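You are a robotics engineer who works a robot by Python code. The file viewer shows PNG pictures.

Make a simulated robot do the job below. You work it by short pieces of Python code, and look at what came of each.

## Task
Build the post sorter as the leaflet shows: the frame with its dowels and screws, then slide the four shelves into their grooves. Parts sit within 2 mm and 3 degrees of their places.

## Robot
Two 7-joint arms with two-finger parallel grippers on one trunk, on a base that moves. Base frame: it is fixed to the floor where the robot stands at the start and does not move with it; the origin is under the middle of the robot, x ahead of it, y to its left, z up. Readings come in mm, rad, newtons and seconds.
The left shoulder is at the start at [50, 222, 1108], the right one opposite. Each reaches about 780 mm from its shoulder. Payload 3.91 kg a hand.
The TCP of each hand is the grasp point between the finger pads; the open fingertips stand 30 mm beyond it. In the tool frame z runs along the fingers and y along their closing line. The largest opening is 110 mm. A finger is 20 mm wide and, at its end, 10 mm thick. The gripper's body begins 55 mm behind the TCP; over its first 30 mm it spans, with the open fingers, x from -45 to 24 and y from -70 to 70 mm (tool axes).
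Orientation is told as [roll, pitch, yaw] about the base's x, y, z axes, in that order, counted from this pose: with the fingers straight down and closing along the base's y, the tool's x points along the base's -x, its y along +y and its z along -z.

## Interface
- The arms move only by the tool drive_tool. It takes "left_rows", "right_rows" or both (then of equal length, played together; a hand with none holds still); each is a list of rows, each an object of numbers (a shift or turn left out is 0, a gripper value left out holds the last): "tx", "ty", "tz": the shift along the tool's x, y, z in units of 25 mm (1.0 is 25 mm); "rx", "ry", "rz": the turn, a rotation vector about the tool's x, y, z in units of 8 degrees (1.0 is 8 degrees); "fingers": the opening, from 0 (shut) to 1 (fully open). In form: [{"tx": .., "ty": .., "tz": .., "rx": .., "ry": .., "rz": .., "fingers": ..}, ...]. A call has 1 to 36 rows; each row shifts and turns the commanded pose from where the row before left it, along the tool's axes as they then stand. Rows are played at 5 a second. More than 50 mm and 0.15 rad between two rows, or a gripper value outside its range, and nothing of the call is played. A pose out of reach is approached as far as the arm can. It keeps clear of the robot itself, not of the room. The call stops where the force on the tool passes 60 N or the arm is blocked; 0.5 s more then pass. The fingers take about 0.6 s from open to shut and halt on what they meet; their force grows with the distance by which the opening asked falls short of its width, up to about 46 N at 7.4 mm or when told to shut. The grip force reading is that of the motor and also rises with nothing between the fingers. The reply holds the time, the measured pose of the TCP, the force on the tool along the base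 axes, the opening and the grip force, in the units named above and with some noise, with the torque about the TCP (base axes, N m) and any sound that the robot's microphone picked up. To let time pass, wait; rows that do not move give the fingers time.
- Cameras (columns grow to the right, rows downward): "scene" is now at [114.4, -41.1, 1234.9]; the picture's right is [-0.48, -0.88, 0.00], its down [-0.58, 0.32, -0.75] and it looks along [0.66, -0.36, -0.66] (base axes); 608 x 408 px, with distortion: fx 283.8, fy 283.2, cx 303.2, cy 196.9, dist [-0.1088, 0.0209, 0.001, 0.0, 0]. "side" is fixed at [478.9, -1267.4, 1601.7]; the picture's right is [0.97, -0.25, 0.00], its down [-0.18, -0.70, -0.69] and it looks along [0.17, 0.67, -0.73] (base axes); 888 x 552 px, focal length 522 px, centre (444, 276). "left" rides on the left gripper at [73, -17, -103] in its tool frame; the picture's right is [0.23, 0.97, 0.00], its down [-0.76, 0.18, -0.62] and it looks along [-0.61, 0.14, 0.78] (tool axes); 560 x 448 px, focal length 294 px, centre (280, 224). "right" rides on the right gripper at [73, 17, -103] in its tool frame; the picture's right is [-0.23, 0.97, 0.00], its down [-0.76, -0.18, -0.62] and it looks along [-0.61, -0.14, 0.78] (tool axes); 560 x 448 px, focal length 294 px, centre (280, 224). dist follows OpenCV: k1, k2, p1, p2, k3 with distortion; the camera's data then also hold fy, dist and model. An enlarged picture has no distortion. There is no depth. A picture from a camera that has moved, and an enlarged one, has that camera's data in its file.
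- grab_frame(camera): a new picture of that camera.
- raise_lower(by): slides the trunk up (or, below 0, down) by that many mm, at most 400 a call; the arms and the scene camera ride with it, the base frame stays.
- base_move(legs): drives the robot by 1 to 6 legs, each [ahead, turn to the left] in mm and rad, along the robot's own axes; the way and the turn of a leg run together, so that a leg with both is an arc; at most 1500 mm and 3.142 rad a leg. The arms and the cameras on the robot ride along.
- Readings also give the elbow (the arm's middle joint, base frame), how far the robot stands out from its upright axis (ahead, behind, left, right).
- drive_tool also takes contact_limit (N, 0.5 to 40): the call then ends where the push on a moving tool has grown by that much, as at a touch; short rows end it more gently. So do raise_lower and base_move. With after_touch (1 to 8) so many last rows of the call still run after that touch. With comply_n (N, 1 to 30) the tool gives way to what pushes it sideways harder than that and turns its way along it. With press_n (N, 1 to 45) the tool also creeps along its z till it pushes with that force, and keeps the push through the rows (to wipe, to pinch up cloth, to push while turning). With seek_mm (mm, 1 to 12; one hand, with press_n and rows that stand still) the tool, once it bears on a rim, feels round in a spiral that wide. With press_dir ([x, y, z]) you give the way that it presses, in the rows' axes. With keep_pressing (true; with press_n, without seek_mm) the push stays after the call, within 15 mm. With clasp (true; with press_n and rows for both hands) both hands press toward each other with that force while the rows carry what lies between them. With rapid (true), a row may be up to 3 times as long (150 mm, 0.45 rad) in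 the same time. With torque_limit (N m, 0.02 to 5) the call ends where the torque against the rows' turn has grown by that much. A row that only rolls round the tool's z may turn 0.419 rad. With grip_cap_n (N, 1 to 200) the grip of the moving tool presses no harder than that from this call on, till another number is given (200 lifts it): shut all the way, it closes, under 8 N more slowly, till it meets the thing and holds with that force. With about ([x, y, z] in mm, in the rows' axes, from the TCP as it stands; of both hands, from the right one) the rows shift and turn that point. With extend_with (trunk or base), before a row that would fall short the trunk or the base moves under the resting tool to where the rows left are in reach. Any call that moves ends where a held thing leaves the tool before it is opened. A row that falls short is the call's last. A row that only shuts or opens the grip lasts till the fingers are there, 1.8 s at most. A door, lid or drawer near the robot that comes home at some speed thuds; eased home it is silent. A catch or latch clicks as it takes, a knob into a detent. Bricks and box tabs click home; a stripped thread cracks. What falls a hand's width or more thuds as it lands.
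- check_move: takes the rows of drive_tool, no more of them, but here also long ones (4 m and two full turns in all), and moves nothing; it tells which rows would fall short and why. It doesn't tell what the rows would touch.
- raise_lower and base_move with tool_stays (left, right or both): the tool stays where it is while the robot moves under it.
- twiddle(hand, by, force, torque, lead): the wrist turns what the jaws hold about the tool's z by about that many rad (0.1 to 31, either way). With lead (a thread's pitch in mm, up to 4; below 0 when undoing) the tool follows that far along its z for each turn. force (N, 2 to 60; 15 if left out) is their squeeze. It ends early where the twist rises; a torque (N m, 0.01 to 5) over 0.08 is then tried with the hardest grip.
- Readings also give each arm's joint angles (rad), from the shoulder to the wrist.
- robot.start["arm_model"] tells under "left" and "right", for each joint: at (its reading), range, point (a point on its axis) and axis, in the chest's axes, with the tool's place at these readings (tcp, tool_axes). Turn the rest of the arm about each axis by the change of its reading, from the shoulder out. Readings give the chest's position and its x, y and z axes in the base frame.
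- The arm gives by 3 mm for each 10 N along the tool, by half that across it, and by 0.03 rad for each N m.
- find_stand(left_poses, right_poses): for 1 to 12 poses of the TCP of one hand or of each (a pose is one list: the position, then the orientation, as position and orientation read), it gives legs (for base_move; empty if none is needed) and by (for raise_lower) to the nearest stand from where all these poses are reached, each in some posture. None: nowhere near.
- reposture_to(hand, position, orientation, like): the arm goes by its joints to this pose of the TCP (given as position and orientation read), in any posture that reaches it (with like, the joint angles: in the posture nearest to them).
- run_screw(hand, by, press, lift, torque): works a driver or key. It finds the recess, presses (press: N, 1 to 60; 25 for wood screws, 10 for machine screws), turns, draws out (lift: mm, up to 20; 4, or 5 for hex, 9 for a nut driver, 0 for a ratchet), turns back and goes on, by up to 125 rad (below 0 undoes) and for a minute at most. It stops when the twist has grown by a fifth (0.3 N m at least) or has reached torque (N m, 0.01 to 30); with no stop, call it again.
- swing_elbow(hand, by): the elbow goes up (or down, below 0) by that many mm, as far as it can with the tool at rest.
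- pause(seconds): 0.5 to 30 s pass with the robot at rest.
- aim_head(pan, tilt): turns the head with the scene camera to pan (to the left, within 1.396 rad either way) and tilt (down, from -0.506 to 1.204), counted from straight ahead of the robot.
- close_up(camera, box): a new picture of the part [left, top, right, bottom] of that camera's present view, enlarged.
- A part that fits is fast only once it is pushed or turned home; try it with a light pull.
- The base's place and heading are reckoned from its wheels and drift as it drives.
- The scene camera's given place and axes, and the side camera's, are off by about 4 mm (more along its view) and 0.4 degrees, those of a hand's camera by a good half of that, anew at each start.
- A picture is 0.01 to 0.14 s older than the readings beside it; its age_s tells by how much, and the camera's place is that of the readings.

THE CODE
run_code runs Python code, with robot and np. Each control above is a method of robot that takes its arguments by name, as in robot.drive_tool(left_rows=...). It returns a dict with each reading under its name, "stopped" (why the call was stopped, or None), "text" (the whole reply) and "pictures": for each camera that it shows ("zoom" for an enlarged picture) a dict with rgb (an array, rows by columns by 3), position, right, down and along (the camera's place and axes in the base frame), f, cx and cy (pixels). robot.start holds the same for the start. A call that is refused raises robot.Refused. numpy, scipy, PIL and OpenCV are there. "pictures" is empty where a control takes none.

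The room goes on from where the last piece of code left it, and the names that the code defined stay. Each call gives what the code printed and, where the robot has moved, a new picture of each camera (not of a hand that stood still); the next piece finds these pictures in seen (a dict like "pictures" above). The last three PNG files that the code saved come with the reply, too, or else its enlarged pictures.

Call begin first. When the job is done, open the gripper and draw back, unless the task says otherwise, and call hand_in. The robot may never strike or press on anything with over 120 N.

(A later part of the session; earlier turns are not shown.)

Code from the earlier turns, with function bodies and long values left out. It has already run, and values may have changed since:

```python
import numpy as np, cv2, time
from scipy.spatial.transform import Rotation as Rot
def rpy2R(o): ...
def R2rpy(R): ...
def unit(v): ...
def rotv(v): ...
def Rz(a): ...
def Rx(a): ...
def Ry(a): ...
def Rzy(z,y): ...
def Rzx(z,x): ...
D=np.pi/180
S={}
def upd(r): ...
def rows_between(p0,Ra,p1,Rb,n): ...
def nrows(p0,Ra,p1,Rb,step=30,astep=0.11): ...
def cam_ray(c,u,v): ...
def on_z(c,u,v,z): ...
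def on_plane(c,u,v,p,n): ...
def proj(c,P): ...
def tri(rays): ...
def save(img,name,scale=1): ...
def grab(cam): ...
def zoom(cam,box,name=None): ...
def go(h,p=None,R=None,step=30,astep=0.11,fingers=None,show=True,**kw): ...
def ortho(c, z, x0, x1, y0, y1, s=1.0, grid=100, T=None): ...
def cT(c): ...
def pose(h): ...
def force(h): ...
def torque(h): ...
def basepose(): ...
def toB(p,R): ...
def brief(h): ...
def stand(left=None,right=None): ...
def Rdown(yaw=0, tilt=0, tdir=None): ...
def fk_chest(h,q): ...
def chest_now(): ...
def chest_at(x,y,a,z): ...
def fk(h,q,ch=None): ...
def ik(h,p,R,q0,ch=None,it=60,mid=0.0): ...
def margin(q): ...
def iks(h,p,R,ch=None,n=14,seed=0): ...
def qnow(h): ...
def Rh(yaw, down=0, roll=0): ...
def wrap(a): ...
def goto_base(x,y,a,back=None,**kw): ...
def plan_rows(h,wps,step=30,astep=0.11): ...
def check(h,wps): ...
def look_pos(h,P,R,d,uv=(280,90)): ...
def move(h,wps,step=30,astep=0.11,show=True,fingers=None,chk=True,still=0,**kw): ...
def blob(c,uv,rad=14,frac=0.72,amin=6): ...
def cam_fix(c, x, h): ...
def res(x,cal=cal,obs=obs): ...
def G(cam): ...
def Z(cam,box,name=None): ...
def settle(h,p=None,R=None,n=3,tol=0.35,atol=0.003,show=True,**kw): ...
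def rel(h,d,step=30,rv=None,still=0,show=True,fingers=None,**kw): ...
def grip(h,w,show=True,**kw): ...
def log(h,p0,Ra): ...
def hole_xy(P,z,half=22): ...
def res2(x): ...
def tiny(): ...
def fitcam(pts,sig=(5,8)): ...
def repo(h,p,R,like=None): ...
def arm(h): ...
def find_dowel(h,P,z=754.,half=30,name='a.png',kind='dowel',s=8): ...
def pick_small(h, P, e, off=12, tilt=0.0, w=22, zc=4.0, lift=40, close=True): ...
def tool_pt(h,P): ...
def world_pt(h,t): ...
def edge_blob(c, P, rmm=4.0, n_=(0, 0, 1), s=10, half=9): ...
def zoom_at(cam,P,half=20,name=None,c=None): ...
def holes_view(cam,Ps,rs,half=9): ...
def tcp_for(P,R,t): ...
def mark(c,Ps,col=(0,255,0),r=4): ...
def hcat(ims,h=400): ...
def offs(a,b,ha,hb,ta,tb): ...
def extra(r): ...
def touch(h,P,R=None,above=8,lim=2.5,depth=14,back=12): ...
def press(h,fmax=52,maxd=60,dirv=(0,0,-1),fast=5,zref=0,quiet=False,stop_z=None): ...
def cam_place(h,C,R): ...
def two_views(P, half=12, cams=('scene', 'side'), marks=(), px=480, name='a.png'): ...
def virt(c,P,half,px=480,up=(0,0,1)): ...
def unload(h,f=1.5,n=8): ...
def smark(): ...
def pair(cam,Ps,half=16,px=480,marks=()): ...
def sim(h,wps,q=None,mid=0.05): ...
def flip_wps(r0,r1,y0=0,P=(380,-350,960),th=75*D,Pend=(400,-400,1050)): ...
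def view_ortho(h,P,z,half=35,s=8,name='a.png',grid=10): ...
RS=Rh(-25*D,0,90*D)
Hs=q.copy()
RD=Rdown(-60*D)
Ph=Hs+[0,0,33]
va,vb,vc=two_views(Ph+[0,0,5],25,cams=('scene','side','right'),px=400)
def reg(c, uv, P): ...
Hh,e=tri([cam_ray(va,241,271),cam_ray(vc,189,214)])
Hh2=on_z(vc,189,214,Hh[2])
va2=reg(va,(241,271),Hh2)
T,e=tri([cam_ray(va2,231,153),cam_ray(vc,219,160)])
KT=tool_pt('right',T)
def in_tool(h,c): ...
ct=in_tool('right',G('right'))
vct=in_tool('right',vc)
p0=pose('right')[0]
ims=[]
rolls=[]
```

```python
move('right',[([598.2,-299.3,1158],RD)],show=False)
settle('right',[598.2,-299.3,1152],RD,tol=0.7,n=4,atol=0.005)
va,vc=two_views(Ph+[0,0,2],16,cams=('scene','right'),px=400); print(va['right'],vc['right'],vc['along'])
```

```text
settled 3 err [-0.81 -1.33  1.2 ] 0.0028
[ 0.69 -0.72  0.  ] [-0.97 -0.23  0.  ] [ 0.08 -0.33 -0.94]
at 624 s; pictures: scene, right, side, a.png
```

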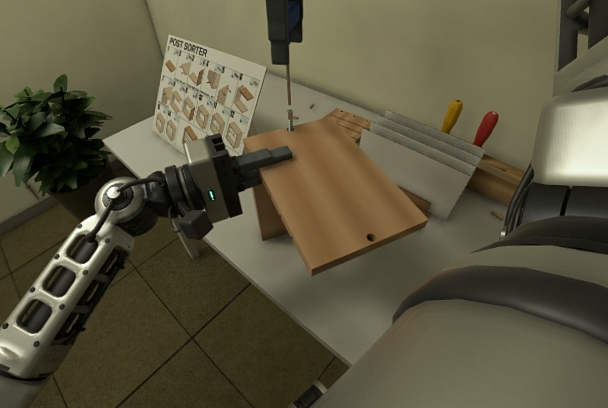

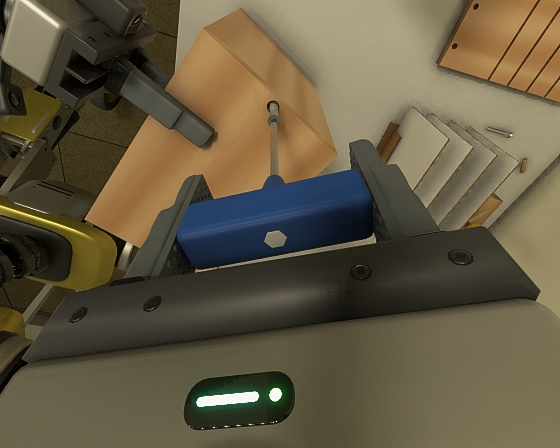

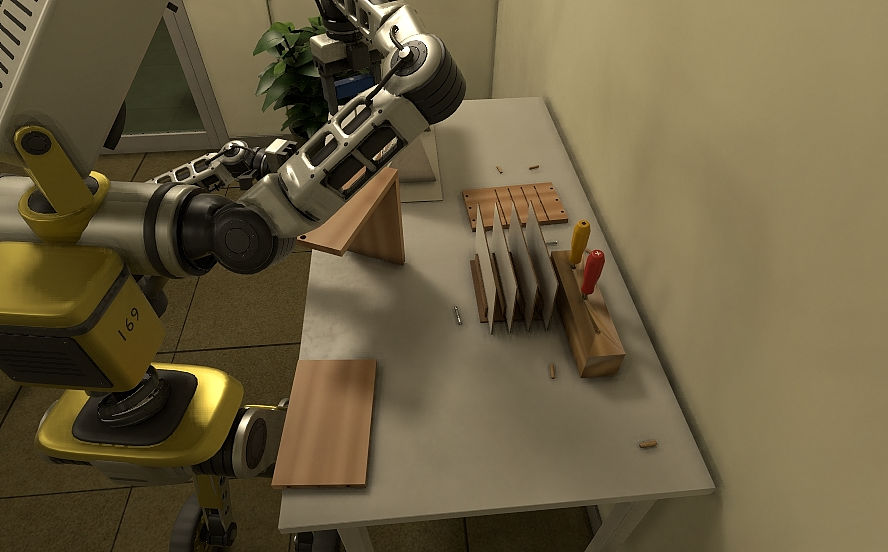

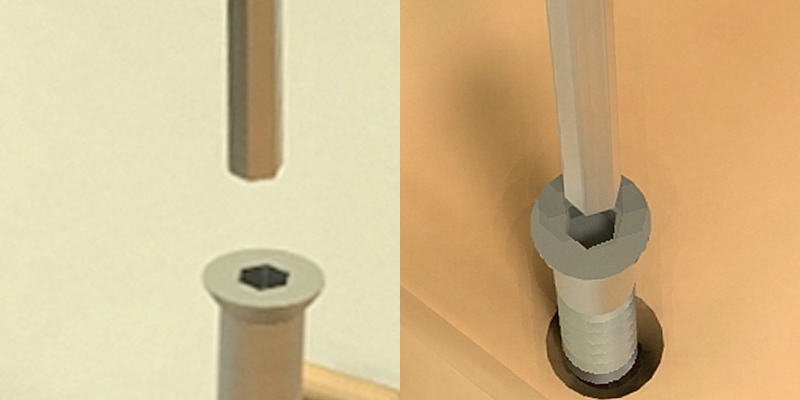

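```python
rel('right',[0.2,-0.8,-4],still=1)
t0=S['t']
r=upd(robot.run_screw(hand='right',by=19,press=25,lift=5,torque=1.5)); print(extra(r),S['t']-t0); print(brief('right')); print(brief('left')); arm('right')
va,vc=two_views(Hs+[0,0,20],30,cams=('scene','right'),px=400)
```

```text
right p=[597.7, -299.5, 1147.8] z=[0.002, -0.001, -1.0] x=[-0.499, 0.866, -0.002] F=[1.2, 0.9, -0.4] T=[-0.01, -0.01, -0.01] w=75.2 g=46.1
['turned: 11.519'] 67.5
right p=[594.1, -302.9, 1140.0] z=[-0.024, -0.019, -1.0] x=[0.86, -0.509, -0.011] F=[1.1, -0.3, -0.7] T=[0.01, 0.01, 0.03] w=75.2 g=46.0
left p=[519.5, -331.2, 997.1] z=[0.906, -0.424, 0.002] x=[-0.424, -0.906, -0.006] F=[0.8, 0.0, -5.4] T=[0.24, 0.25, -0.02] w=15.0 g=46.0
right q [-0.29  2.58  0.32  1.71 -0.6   1.36  2.28] elbow [ 639. -582. 1377.]
at 693 s; pictures: scene, right, side, a.png
```

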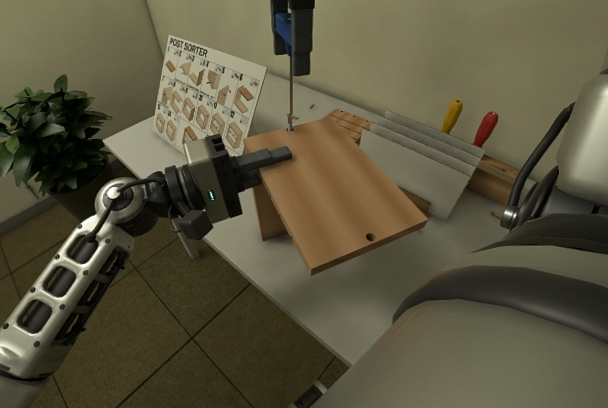

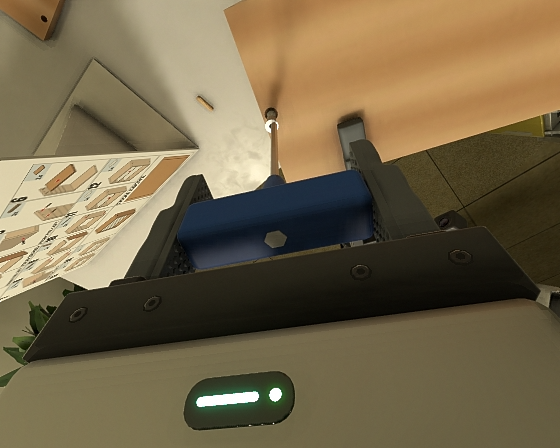

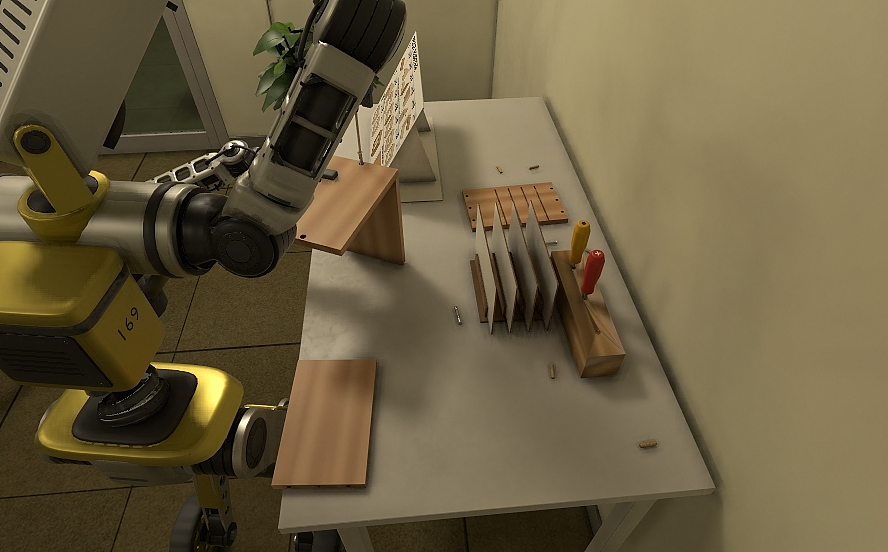

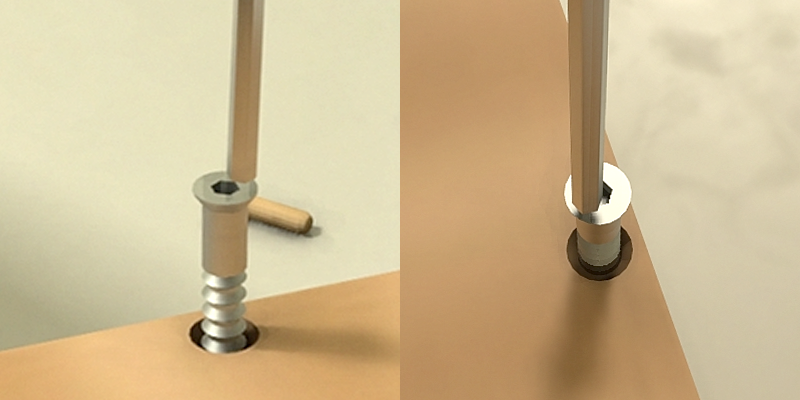

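```python
KT=np.array([-0.8,-3.0,111.])
def rehome(Pxy,gap=5,R=None,up=12):
    R=RD if R is None else R
    z=pose('right')[0][2]+up
    rel('right',[0,0,up],step=3,show=False)
    # unwind the roll without passing the wrist's end
    p,Ra=pose('right'); q7=qnow('right')[6]
    if abs(q7)>1.5:
        move('right',[([*Pxy,z],Ra@Rz(np.sign(q7)*ROLLSIGN*1.3))],show=False)
    move('right',[([*Pxy,z],R)],show=False)
    settle('right',[*Pxy,z],R,tol=0.7,n=4,atol=0.005,show=False)
    r=rel('right',[0,0,-(up+10)],step=1.2,contact_limit=2,show=False); zt=pose('right')[0][2]
    settle('right',[*Pxy,zt+gap],R,tol=0.7,n=4,atol=0.005,show=False)
    print('tip touch z above panel',round(zt-KT[2]-ZTOP,1),r['stopped'] is not None,'off',np.round(pose('right')[0][:2]-Pxy,1),'q7',qnow('right')[6])
ROLLSIGN=1.0   # +roll about tool z raises q7 on the right arm
q=qnow('right'); p,Ra=fk('right',q)[:2]; q2=q.copy(); q2[6]+=0.1; print(Rot.from_matrix(Ra.T@fk('right',q2)[1]).as_rotvec())
ROLLSIGN=-np.sign(Rot.from_matrix(Ra.T@fk('right',q2)[1]).as_rotvec()[2])
ZTOP=1003.3; PXY=np.array([598.4,-300.0])
rehome(PXY)
va,vc=two_views(world_pt('right',KT)+[0,0,-3],16,cams=('scene','right'),px=300,name='b.png')
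t0=S['t']; w0=time.time()
r=upd(robot.run_screw(hand='right',by=40,press=25,lift=5,torque=1.5)); print(extra(r),S['t']-t0,time.time()-w0); print(brief('right')); print(brief('left')); arm('right')
va,vc=two_views(Hs+[0,0,15],30,cams=('scene','right'),px=400)
```

```text
[-0.  -0.   0.1]
STOP stopped in row 15 (right hand): the force on the tool changed by as much as was asked; the commanded pose now lies on the row's line, as far along as the tool got
tip touch z above panel 22.5 True off [1.2 1.2] q7 -0.049
['turned: 1.92'] 52.09999999999991 106.25983929634094
right p=[594.4, -303.4, 1138.6] z=[-0.02, -0.024, -1.0] x=[0.863, -0.505, -0.005] F=[0.4, -0.0, -1.2] T=[0.0, 0.03, -0.02] w=75.2 g=46.3
left p=[519.7, -331.4, 997.0] z=[0.906, -0.423, 0.002] x=[-0.423, -0.906, -0.007] F=[0.6, 0.9, -5.6] T=[0.2, 0.3, -0.06] w=15.0 g=46.0
right q [-0.3   2.58  0.33  1.71 -0.61  1.37  2.28] elbow [ 638. -583. 1376.]
at 759 s; pictures: scene, side, b.png, a.png
```

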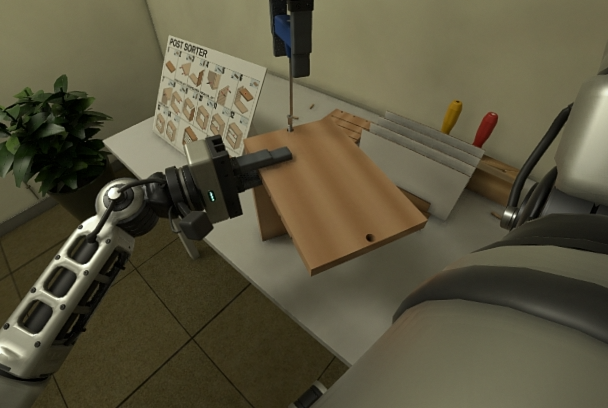

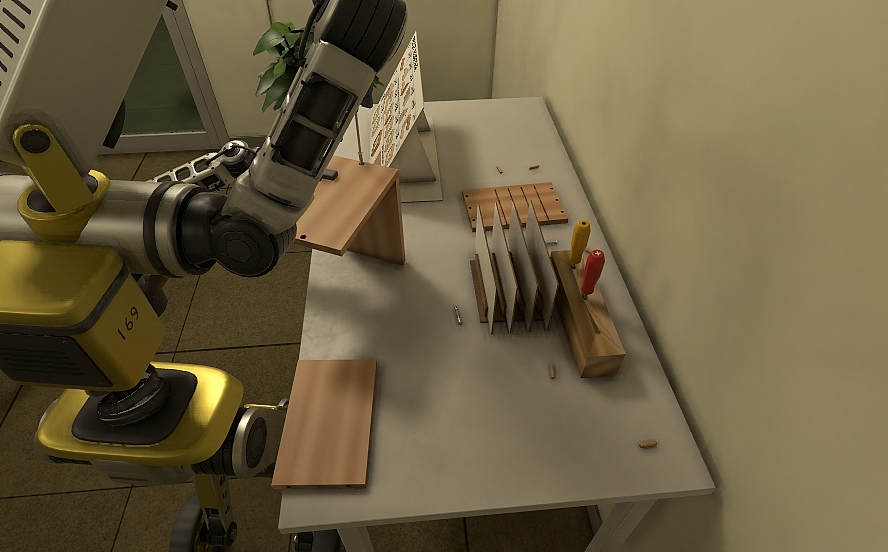

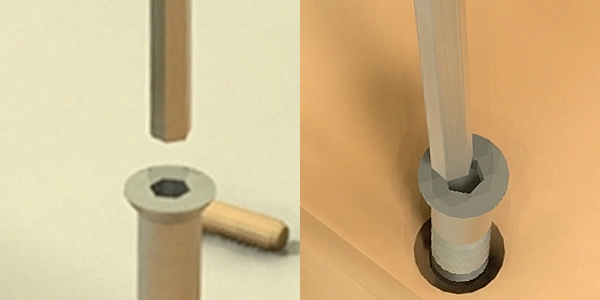

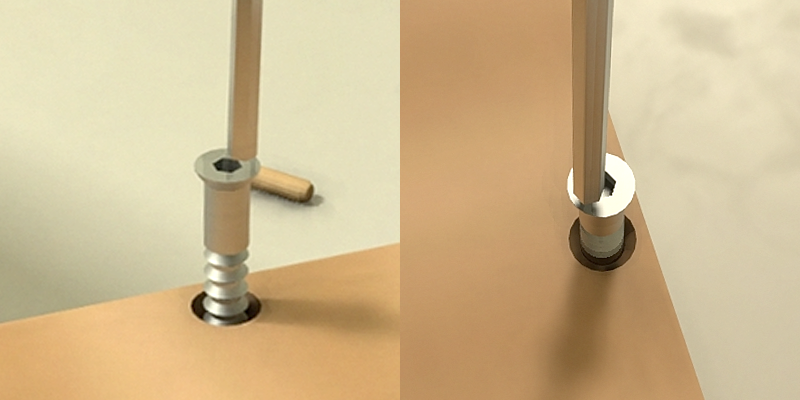

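```python
KT=np.array([0.0,-3.0,110.]); KA=unit([-0.009,-0.027,1.])
Mk=Rot.align_vectors([[0,0,1.]],[KA])[0].as_matrix()   # maps shaft axis to tool z
def Rkey(yaw): return Rdown(yaw)@Mk
def tipw(): return world_pt('right',KT)
def key_go(P,yaws,step=30,astep=0.14,**kw):
    # turn about the (upright) shaft through the listed yaws while the tip goes to P
    p0,Ra=pose('right'); T0=p0+Ra@KT; P=np.array(P,float)
    y0=KY[0]; y1=yaws; n=max(1,int(np.ceil(abs(y1-y0)/astep)),int(np.ceil(np.linalg.norm(P-T0)/step))); rows=[]
    for i in range(1,n+1):
        R=Rkey(y0+(y1-y0)*i/n); p=T0+(P-T0)*i/n-R@KT
        rows+=rows_between(p0,Ra,p,R,nrows(p0,Ra,p,R,40,0.149)); p0,Ra=p,R
    for i in range(0,len(rows),36):
        r=upd(robot.drive_tool(right_rows=rows[i:i+36],**kw))
        if r['stopped']: print('STOP',r['stopped']); break
    KY[0]=kyaw(y1); return r
def kyaw(near):
    R=pose('right')[1]@Mk.T; y=np.arctan2(-R[1,0],-R[0,0]); return near+wrap(y-near)
KY=[kyaw(-210*D)]; print(np.degrees(KY))
HXY=np.array([598.4,-300.0])+(RD@KT)[:2]; print(HXY,tipw())
rel('right',[0,0,6],show=False)
t0=S['t']; w0=time.time()
key_go([*HXY,1003.3+31],90*D); arm('right')
settle('right',tcp_for([*HXY,1003.3+30],Rkey(90*D),KT),Rkey(90*D),tol=0.7,n=3,atol=0.005); print(tipw(),S['t']-t0,time.time()-w0)
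va,vc=two_views(tipw()+[0,0,-3],16,cams=('scene','right'),px=400); print(va['right'],vc['right'])
```

```text
[-210.35]
[ 595.8 -301.5] [ 593.75 -303.46 1028.56]
right q [-0.75  2.2   1.13  1.68 -1.06  1.75 -2.63] elbow [ 720. -551. 1270.]
settled 2 err [-0.74  0.1   0.14] 0.0018
[ 596.43 -301.49 1033.16] 9.600000000000023 19.986080169677734
[ 0.69 -0.73  0.  ] [ 0.98 -0.2   0.  ]
at 770 s; pictures: scene, right, side, a.png
```

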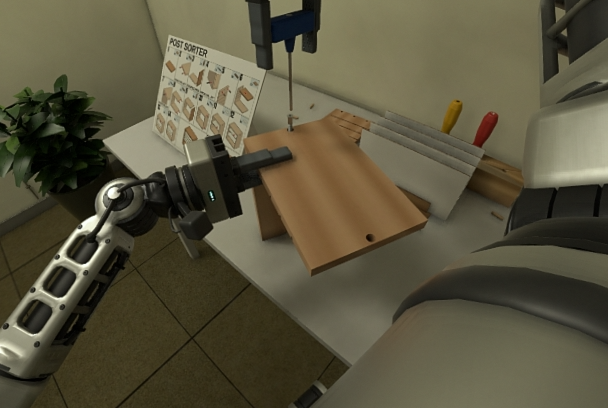

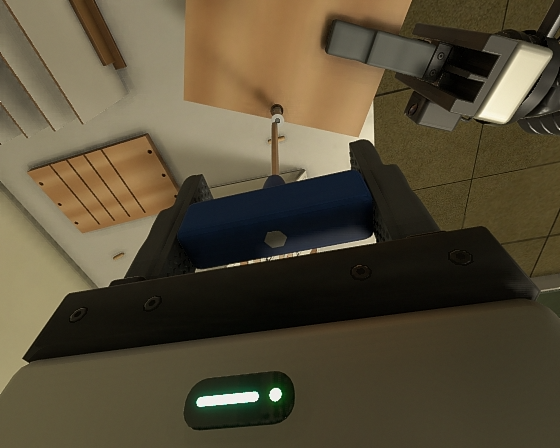

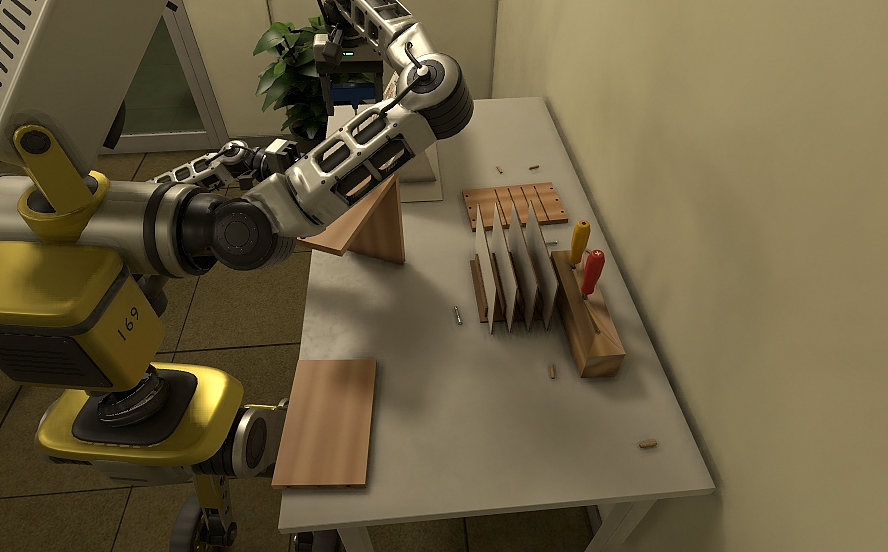

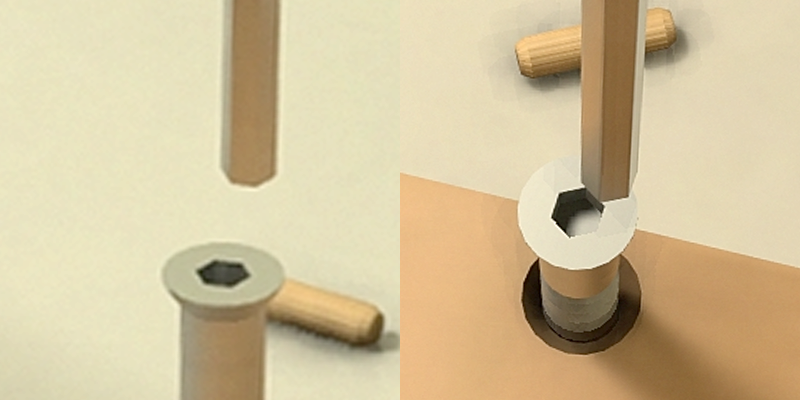

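```python
KT=np.array([-0.3,-4.1,110.5]); KA=unit([-0.009,-0.029,1.]); Mk=Rot.align_vectors([[0,0,1.]],[KA])[0].as_matrix()
HXY=tipw()[:2]+[-2.55,0.33]; print(HXY)
settle('right',tcp_for([*HXY,1028],Rkey(90*D),KT),Rkey(90*D),tol=0.6,n=4,atol=0.005); print(tipw())
r=rel('right',[0,0,-9],step=1,contact_limit=3,show=False); print(tipw(),force('right'))
va,vc=two_views(tipw()+[0,0,-1],12,cams=('scene','right'),px=300,name='b.png')
t0=S['t']
r=upd(robot.drive_tool(right_rows=[dict(tx=0.0)]*2,press_n=12,seek_mm=2,press_dir=[float(v) for v in KA])); print(extra(r),S['t']-t0,tipw(),force('right'))
va,vc=two_views(tipw()+[0,0,-1],12,cams=('scene','right'),px=300)
```

```text
[ 594.96 -300.86]
settled 3 err [ 0.06  1.26 -0.03] 0.0018
[ 594.79 -302.01 1028.03]
STOP stopped in row 9 (right hand): the force on the tool changed by as much as was asked; the commanded pose now lies on the row's line, as far along as the tool got
[ 595.52 -301.06 1022.82] [1.18 0.8  1.3 ]
['the right tool went since the first touch: [0.3, 1.4, 0.0]'] 17.09999999999991 [ 594.76 -300.9  1021.14] [ 2.15 -1.98  9.  ]
at 791 s; pictures: scene, right, side, b.png, a.png
```

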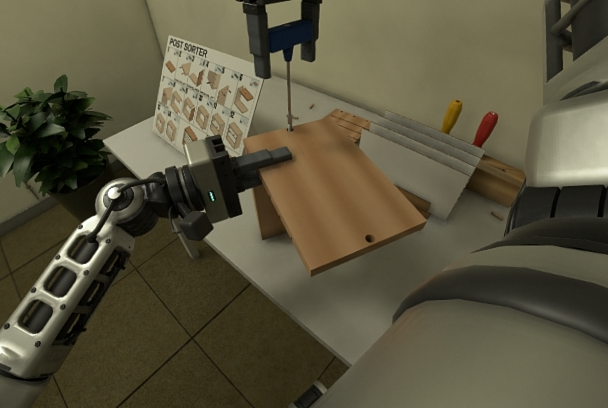

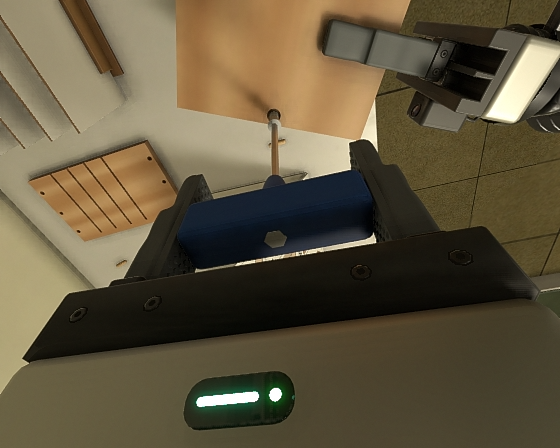

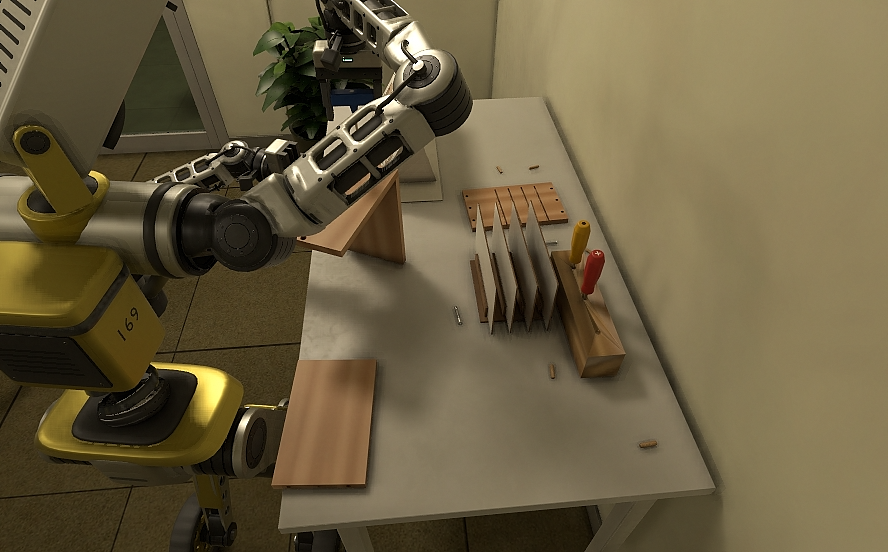

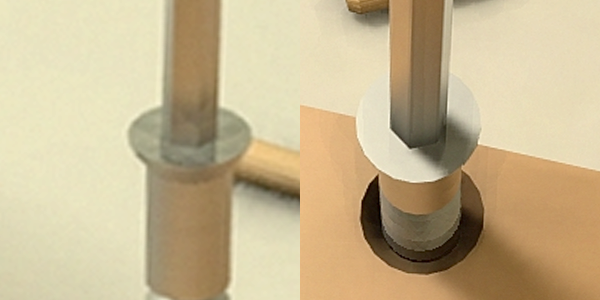

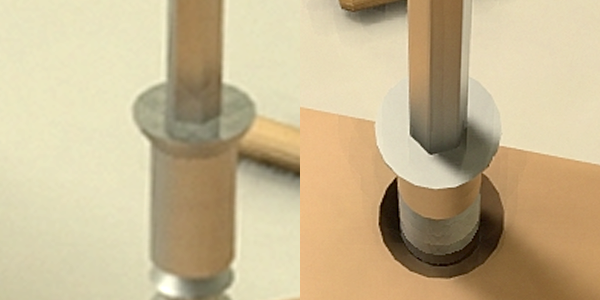

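```python
def turn(ang,press_n=20,tl=None,n=None,**kw):
    n=int(np.ceil(abs(ang)/0.146)) if n is None else n; w=KA*ang/n/(8*D)
    rows=[dict(rx=float(w[0]),ry=float(w[1]),rz=float(w[2])) for i in range(n)]
    if press_n: kw.update(press_n=press_n,press_dir=[float(v) for v in KA])
    if tl: kw['torque_limit']=tl
    r=upd(robot.drive_tool(right_rows=rows,about=[float(v) for v in KT],**kw)); KY[0]=kyaw(KY[0]-ang)
    return r
KY[0]=kyaw(90*D); t0=S['t']
for k in range(3):
    r=turn(100*D,tl=1.0); print(extra(r),round(np.degrees(KY[0]),1),tipw(),force('right'),torque('right'),'L',force('left'),torque('left'),round(S['t']-t0,1))
    if r['stopped']: break
va,vc=two_views(Hs+[0,0,15],20,cams=('scene','right'),px=300)
```

```text
[] -9.3 [ 594.04 -302.76 1021.14] [ 1.66 -4.49 18.2 ] [-0.51 -0.1   0.43] L [ 1.98  3.98 -5.1 ] [ 0.21  0.25 -0.23] 2.9
[] -109.1 [ 593.06 -301.17 1019.83] [-0.56 -3.34 18.6 ] [-0.36  0.03  0.44] L [ 1.85  3.55 -6.8 ] [ 0.15  0.32 -0.14] 5.8
[] -209.4 [ 594.57 -301.24 1019.04] [ 0.97 -2.78 19.6 ] [-0.27 -0.2   0.45] L [-0.43  1.96 -6.3 ] [ 0.24  0.2  -0.13] 8.7
at 800 s; pictures: scene, right, side, a.png
```

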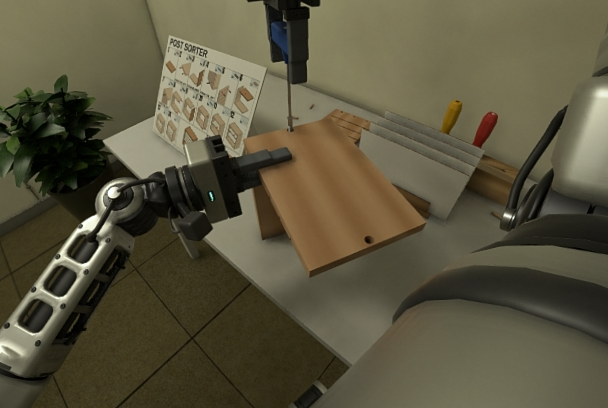

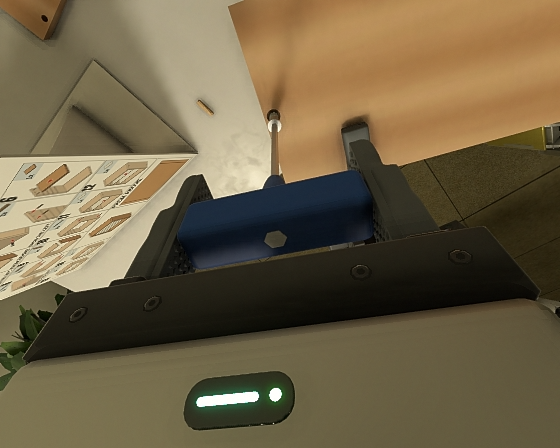

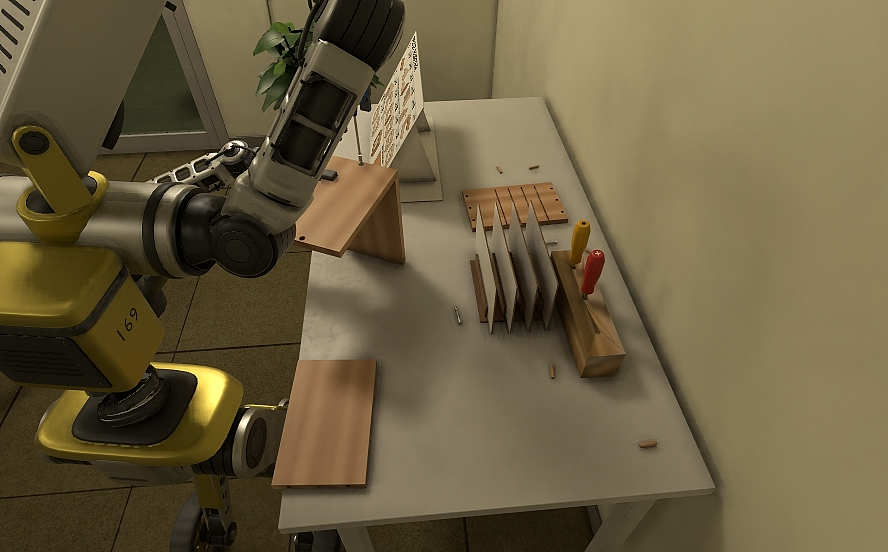

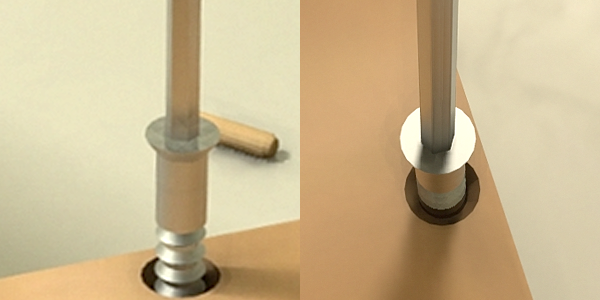

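```python
def head_find(c,P,r=4.8,half=9,s=10,rng=4.0):
    P=np.array(P,float); im=ortho(c,P[2],P[0]-half,P[0]+half,P[1]-half,P[1]+half,s,0); f=cv2.GaussianBlur(im.astype(np.float32),(0,0),1.3)
    ch=[np.log(f.sum(2)+30),3*(f[...,0]-f[...,2])/(f[...,0]+f[...,2]+10)]
    gs=[np.gradient(x) for x in ch]; sc=np.zeros(im.shape[:2],np.float32); N=60
    for t in np.linspace(0,2*np.pi,N,endpoint=False):
        ct,st=np.cos(t),np.sin(t)
        rad=[gx*ct+gy*st for gy,gx in gs]; tan=[-gx*st+gy*ct for gy,gx in gs]
        m=np.clip(np.abs(rad[0])-1.5*np.abs(tan[0]),0,0.02)+np.clip(rad[1]-1.5*np.abs(tan[1]),0,0.04)
        sc+=cv2.warpAffine(m.astype(np.float32),np.float32([[1,0,ct*r*s],[0,1,st*r*s]]),sc.shape[::-1],flags=cv2.INTER_LINEAR|cv2.WARP_INVERSE_MAP)
    yy,xx=np.mgrid[:sc.shape[0],:sc.shape[1]]; sc[np.hypot(yy-half*s,xx-half*s)>rng*s]=0
    k=np.unravel_index(sc.argmax(),sc.shape); im=im.copy(); cv2.circle(im,(int(k[1]),int(k[0])),int(r*s),(0,255,0),1)
    return np.array([P[0]+half-k[0]/s,P[1]+half-k[1]/s,P[2]]),float(sc.max()/N),im
def head_off(zh,guess=None):
    T=tipw(); P=np.array([T[0],T[1],zh]) if guess is None else np.array([guess[0],guess[1],zh])
    c=Z('right',TIPBOX); q,sc,im=head_find(c,P); return q,sc,im
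c=G('right'); uv=proj(c,tipw()); TIPBOX=[uv[0]-47,uv[1]-40,uv[0]+47,uv[1]+35]
q,sc_,im=head_off(tipw()[2]+3.5); print(q-tipw(),sc_,tool_pt('right',q))
KTC=tool_pt('right',q)+3.5*KA; print(KTC)
ims=[im]
# relieve, draw out, roll back
r=turn(-3*D,press_n=0); print(force('right'),torque('right'))
zin=tipw()[2]
for i in range(8):
    if force('right')[2]<3: break
    rel('right',[0,0,2.5],step=2.5,still=1,show=False)
zin=tipw()[2]; yout=KY[0]
rel('right',[0,0,9],step=2,still=1); print(tipw(),zin)
q,sc_,im=head_off(zin+3.5); ims.append(im); print(q,sc_,world_pt('right',KTC))
key_go([q[0],q[1],zin+10],yout+300*D)
q,sc_,im=head_off(zin+3.5); ims.append(im); print(q,sc_,world_pt('right',KTC))
save(np.hstack(ims),'a.png',1.5)
```

```text
[-1.7 -0.7  3.5] 0.04590931162238121 [ -1.37  -2.56 107.02]
[ -1.41  -2.67 110.52]
[ 0.31 -2.48 18.8 ] [-0.3  -0.11  0.02]
right p=[594.0, -299.2, 1139.8] z=[-0.011, -0.03, -0.999] x=[0.888, -0.46, 0.004] F=[-0.1, 0.5, 0.0] T=[0.0, -0.02, 0.01] w=75.2 g=45.8
[ 594.43 -298.76 1029.23] 1020.2266646439576
[ 593.33 -301.86 1023.73] 0.045993056148290634 [ 592.79 -299.53 1029.25]
[ 593.98 -301.9  1023.73] 0.035145994275808334 [ 591.5  -302.87 1028.04]
at 812 s; pictures: scene, right, side, a.png
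```

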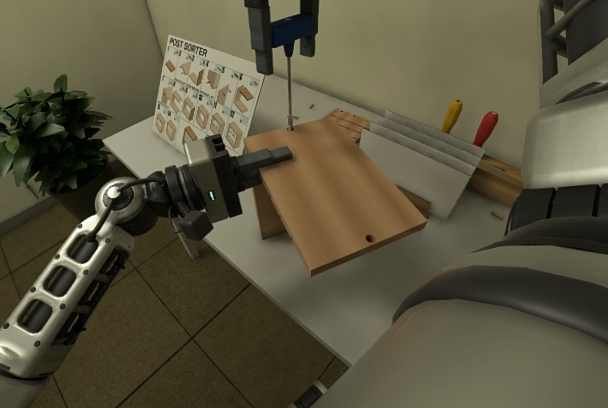

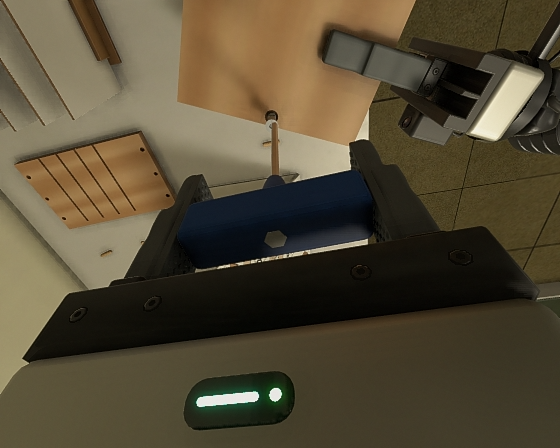

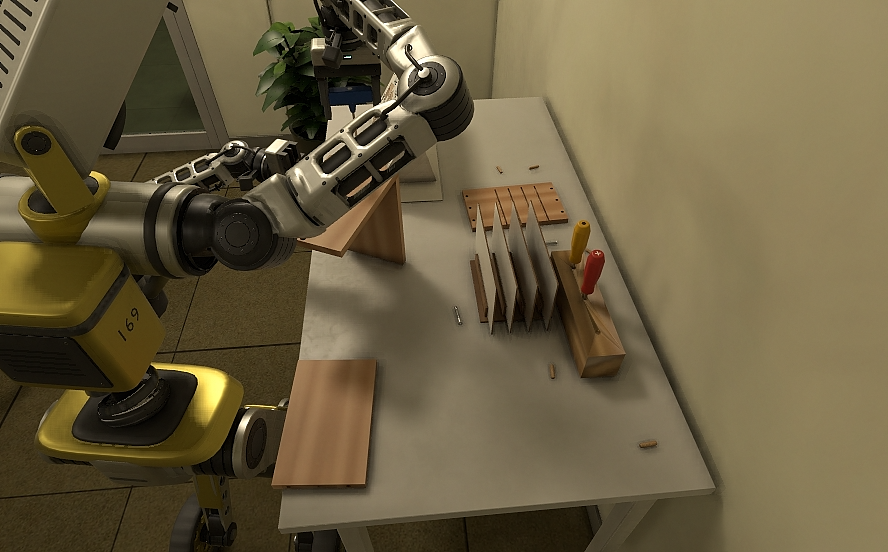

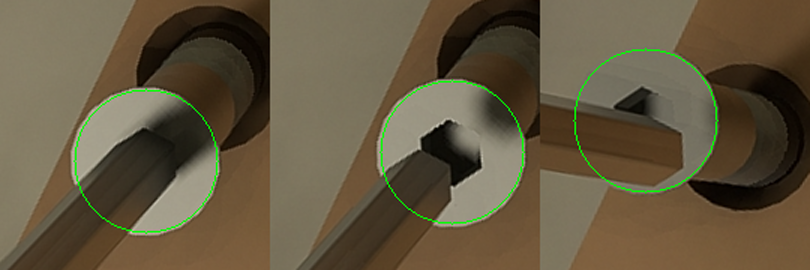

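```python
import io,contextlib
def quiet(f,*a,**k):
    with contextlib.redirect_stdout(io.StringIO()): return f(*a,**k)
ZH=[zin+3.5]; IMS=[]
def head_off(zh,guess=None,rng=4.0):
    T=world_pt('right',KTC); P=np.array([T[0],T[1],zh]) if guess is None else np.array([guess[0],guess[1],zh])
    c=Z('right',TIPBOX); return head_find(c,P,r=4.92,rng=rng)
def engage(tries=5):
    for k in range(tries):
        for it in range(6):
            q,sc,im=head_off(ZH[0],rng=5.0); T=world_pt('right',KTC); off=q-T; off[2]=ZH[0]+2.5-T[2]
            if np.hypot(*off[:2])<0.55 and abs(off[2])<1.6: break
            if it==5: break
            if sc<0.012: print('weak head',sc); IMS.append(im); return False
            quiet(rel,'right',off*(0.9 if it else 1),step=3,still=1)
        r=quiet(rel,'right',[0,0,-9],step=1.5,contact_limit=4)
        z=tipw()[2]
        if z<ZH[0]-1.8:
            IMS.append(im); return True
        print('  not in: z',round(z-ZH[0],1),'off',np.round(off,1),round(sc,3))
        # a small twist under a light press lets the hex drop in
        r=turn(15*D,press_n=5,n=5); z2=tipw()[2]
        if z2<z-1.8: IMS.append(im); return True
        quiet(rel,'right',[0,0,4.5],step=2,still=1); KY[0]=kyaw(KY[0])
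    IMS.append(im); return False
def stroke(ang,pr=18,slow=False):
    y0=KY[0]; r=turn(min(ang,20*D),press_n=pr,n=4); t0=torque('right')[2]
    rest=ang-20*D; st=None
    while rest>1*D:
        a=min(rest,100*D if slow else 285*D); r=turn(a,press_n=pr,tl=0.3,n=36 if slow else None); rest-=a; st=r['stopped']
        if st or [l for l in extra(r) if 'stopped' not in l]: print('   ',extra(r))
        if st: break
    print('stroke',round(np.degrees(y0-KY[0])),'tip',np.round(tipw()-[0,0,ZTOP],1),'Tz',round(t0,2),round(torque('right')[2],2),'F',np.round(force('right'),1),'q7',round(qnow('right')[6],2))
    return st
def draw_out(back=True,up=9):
    turn(-3*D,press_n=0)
    for i in range(8):
        if force('right')[2]<3: break
        quiet(rel,'right',[0,0,2.5],step=2.5,still=1)
    zin=tipw()[2]; ZH[0]=zin+3.5; yout=KY[0]
    quiet(rel,'right',[0,0,up],step=2,still=1)
    if back:
        q,sc,im=head_off(ZH[0],rng=5.0); q7=qnow('right')[6]; n=np.floor((q7+2.75)/(60*D))
        key_go([q[0],q[1],zin+9],yout+n*60*D)
def drive(n=3,stop_at=4.0):
    for k in range(n):
        if not engage(): print('no engage'); return False
        room=2.75-qnow('right')[6]; left=tipw()[2]+3.5-ZTOP
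        st=stroke(min(room,305*D),slow=left<stop_at)
        if st: return True
        draw_out()
    return False
w0=time.time(); drive(3); print(time.time()-w0, ZH[0]-ZTOP); print(brief('left'))
save(np.hstack(IMS[-5:]),'a.png')
```

```text
not in: z -1.4 off [-0.6  0.6 -1.4] 0.036
  not in: z -1.4 off [-1.1  0.   2.8] 0.04
    ['stopped in row 3 (right hand): the torque grew by the amount asked; the commanded pose is now the measured one']
stroke 390 tip [ 594.7 -301.2   17.1] Tz -0.35 -0.1 F [ 0.1 -0.3  0.8] q7 -1.65
60.96042203903198 20.42666464395768
left p=[519.6, -330.5, 995.4] z=[0.907, -0.421, 0.001] x=[-0.421, -0.907, -0.019] F=[0.3, -0.6, -4.9] T=[0.3, 0.31, 0.11] w=15.0 g=45.9
at 832 s; pictures: scene, right, side, a.png
```

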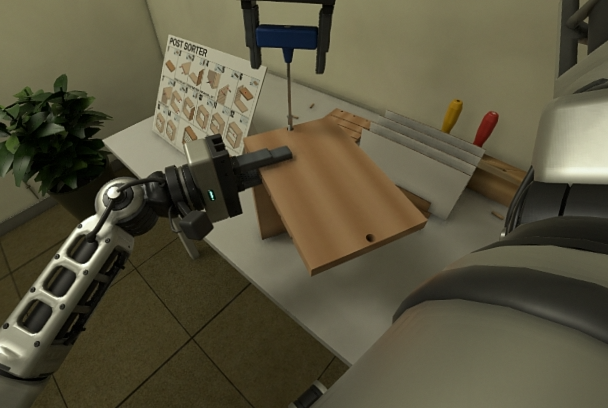

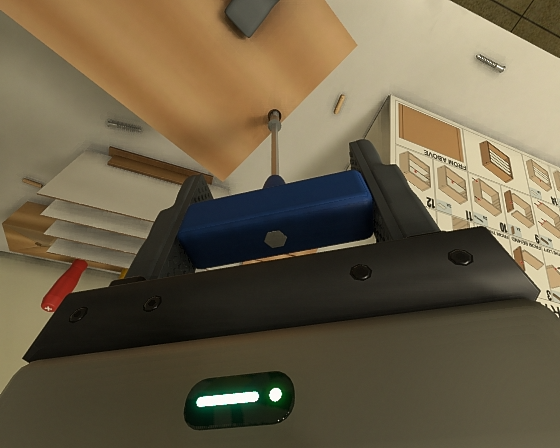

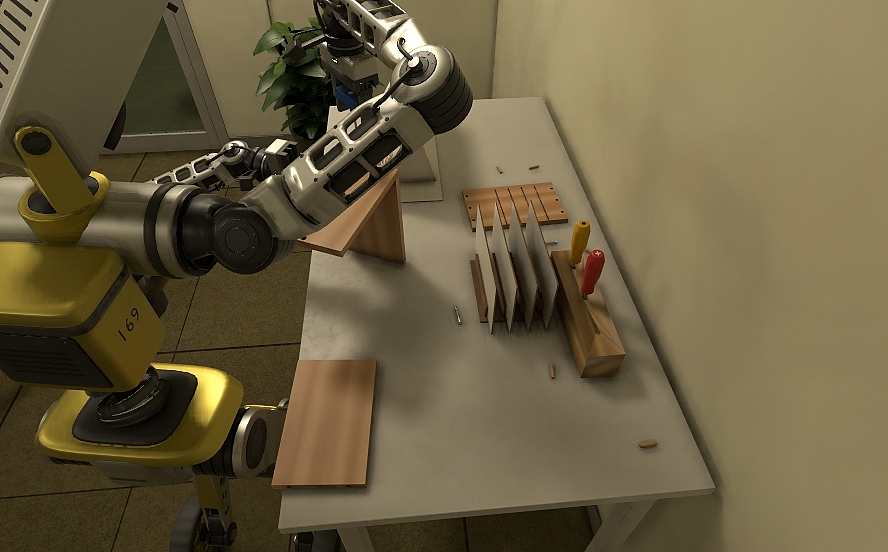

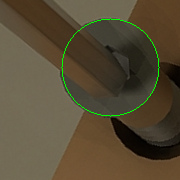

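```python
def turn(ang,press_n=20,tl=None,n=None,**kw):
    n=int(np.ceil(abs(ang)/0.146)) if n is None else n; w=KA*ang/n/(8*D); q0=qnow('right')[6]
    rows=[dict(rx=float(w[0]),ry=float(w[1]),rz=float(w[2])) for i in range(n)]
    if press_n: kw.update(press_n=press_n,press_dir=[float(v) for v in KA])
    if tl: kw['torque_limit']=float(tl)
    r=upd(robot.drive_tool(right_rows=rows,about=[float(v) for v in KT],**kw)); KY[0]=kyaw(KY[0]-(qnow('right')[6]-q0))
    return r
TL=[0.45]
def centre():
    for it in range(6):
        q,sc,im=head_off(ZH[0],rng=5.0); T=world_pt('right',KTC); off=q-T; off[2]=ZH[0]+2.5-T[2]
        if sc<0.012: print('weak head',sc); IMS.append(im); return None
        if (np.hypot(*off[:2])<0.6+0.1*it and abs(off[2])<1.8) or it==5: break
        quiet(rel,'right',off*(0.8 if it else 1),step=3,still=1)
    IMS.append(im); return off
def engage(tries=3):
    for k in range(tries):
        off=centre()
        if off is None: return False
        r=quiet(rel,'right',[0,0,-9],step=1.5,contact_limit=4); z=tipw()[2]
        r=turn(40*D,press_n=12,n=8,tl=TL[0]+0.8)
        if torque('right')[2]<0.2 and not r['stopped']: r=turn(35*D,press_n=15,n=7,tl=TL[0]+0.35-min(torque('right')[2],0))
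        if r['stopped']: print('  stop in engage',extra(r))
        if torque('right')[2]>0.2 or r['stopped']: return True
        print('  not in: z',round(z-ZH[0],1),round(tipw()[2]-ZH[0],1),'off',np.round(off,1),'Tz',torque('right')[2])
        quiet(rel,'right',[0,0,10],step=2,still=1)
        key_go([*tipw()[:2],ZH[0]+4],KY[0]+60*D)
    return False
def stroke(pr=18,slow=False):
    y0=KY[0]; t0=torque('right')[2]; rest=2.72-qnow('right')[6]; st=None
    while rest>3*D:
        a=min(rest,90*D if slow else 300*D); tn=torque('right')[2]
        r=turn(a,press_n=pr,tl=max(0.25,TL[0]+0.33-tn),n=max(4,int(36*a/(90*D))) if slow else None); rest-=a; st=r['stopped']
        if [l for l in extra(r)]: print('   ',extra(r))
        if st: break
        if torque('right')[2]>0.2: TL[0]=max(torque('right')[2],TL[0]-0.03)
    print('stroke',round(np.degrees(y0-KY[0])),'tip',np.round(tipw()-[0,0,ZTOP],1),'Tz',round(t0,2),round(torque('right')[2],2),'F',np.round(force('right'),1),'q7',round(qnow('right')[6],2))
    return st
def drive(n=3,stop_at=4.0,engaged=False):
    for k in range(n):
        if not engaged and not engage(): print('no engage'); return False
        engaged=False
        st=stroke(slow=(tipw()[2]+3.5-ZTOP)<stop_at)
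        if st: return True
        draw_out()
    return False
KY[0]=kyaw(40*D); print(np.degrees(KY))
w0=time.time(); drive(4,engaged=True); print(time.time()-w0, ZH[0]-ZTOP); print(brief('left'))
va,=two_views(Hs+[0,0,10],18,cams=('scene',),px=360)
save(np.hstack([va['rgb'],np.vstack([np.hstack(IMS[-4:-2]),np.hstack(IMS[-2:])])]),'a.png')
```

```text
[32.6]
stroke 249 tip [ 594.  -300.8   14.7] Tz -0.1 0.51 F [ 0.7 -1.1 15.6] q7 2.42
stroke 230 tip [ 593.2 -301.9   12.2] Tz 0.51 0.6 F [ 0.4  1.  16. ] q7 2.44
stroke 262 tip [ 594.  -300.6    9.6] Tz 0.35 0.66 F [-0.2 -1.6 16.8] q7 2.42
  not in: z -0.6 -1.0 off [-0.3  1.3  0.8] Tz 0.07
stroke 216 tip [ 594.2 -300.8    7.3] Tz 0.66 0.73 F [ 1.3 -1.7 17.3] q7 2.46
238.30924224853516 11.130443461863933
left p=[519.9, -330.2, 995.8] z=[0.905, -0.425, 0.002] x=[-0.425, -0.905, -0.025] F=[-1.2, -0.5, -3.4] T=[0.18, 0.17, 0.01] w=15.0 g=45.6
at 941 s; pictures: scene, right, side, a.png
```

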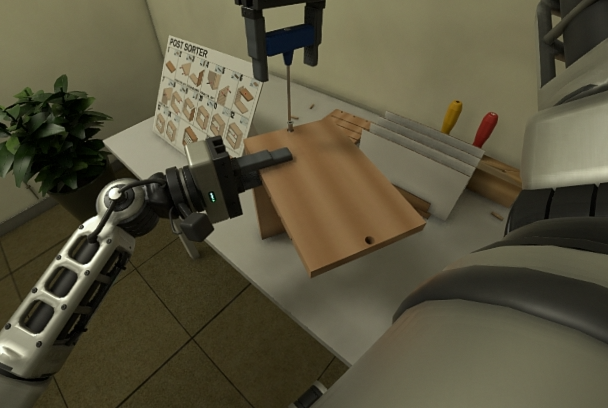

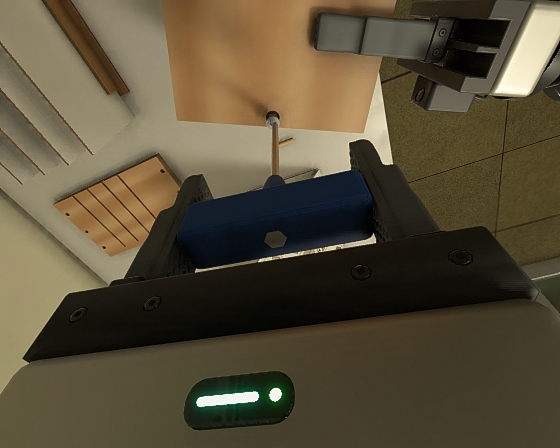

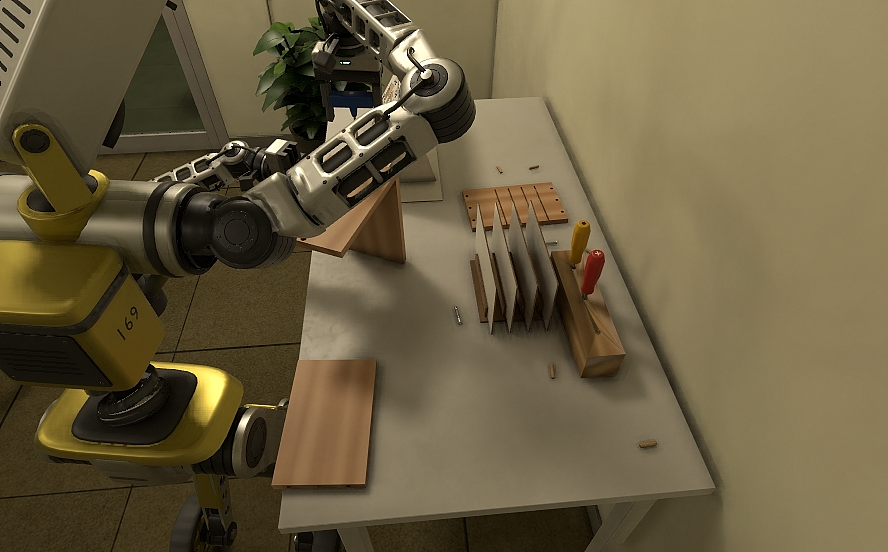

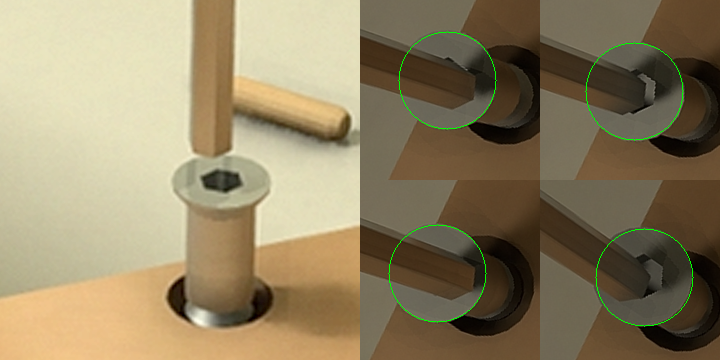

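```python
rel('right',[0,0,14],step=4,show=False)
rel('left',[0,0,5],step=2,show=False); settle('left',[520,-330.5,1000],RS,n=3,tol=1,atol=0.004)
r=rel('left',[0,0,-9],step=1.2,contact_limit=4,show=False); rel('left',[0,0,-1],still=3)
q,sc_,im=head_off(ZH[0],rng=7); print(q,sc_)
key_go([q[0],q[1],ZH[0]+5],KY[0])
w0=time.time(); drive(4); print(time.time()-w0, ZH[0]-ZTOP); print(brief('left'))
va,=two_views(Hs+[0,0,3],14,cams=('scene',),px=360)
save(np.hstack([va['rgb'],np.vstack([np.hstack(IMS[-4:-2]),np.hstack(IMS[-2:])])]),'a.png')
```

```text
settled 2 err [ 0.18 -0.27 -0.2 ] 0.0038
STOP stopped in row 8 (left hand): the force on the tool changed by as much as was asked; the commanded pose now lies on the row's line, as far along as the tool got
left p=[518.2, -332.1, 996.4] z=[0.905, -0.425, 0.002] x=[-0.425, -0.905, -0.009] F=[-0.0, -1.1, -0.5] T=[0.41, 0.2, -0.04] w=15.0 g=45.7
[ 593.39 -301.58 1014.43] 0.05061841011047363
  not in: z -0.1 0.4 off [-0.8  0.  -0.1] Tz 0.08
  not in: z 0.7 -0.3 off [-0.8  0.  -0.2] Tz 0.07
  not in: z -0.7 -0.2 off [-0.5 -0.1 -1.5] Tz 0.05
no engage
76.05865383148193 11.130443461863933
left p=[519.6, -332.2, 996.3] z=[0.905, -0.425, 0.001] x=[-0.425, -0.905, -0.016] F=[0.7, -0.9, -3.1] T=[0.24, 0.26, -0.04] w=15.0 g=45.8
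at 978 s; pictures: scene, right, side, a.png
```

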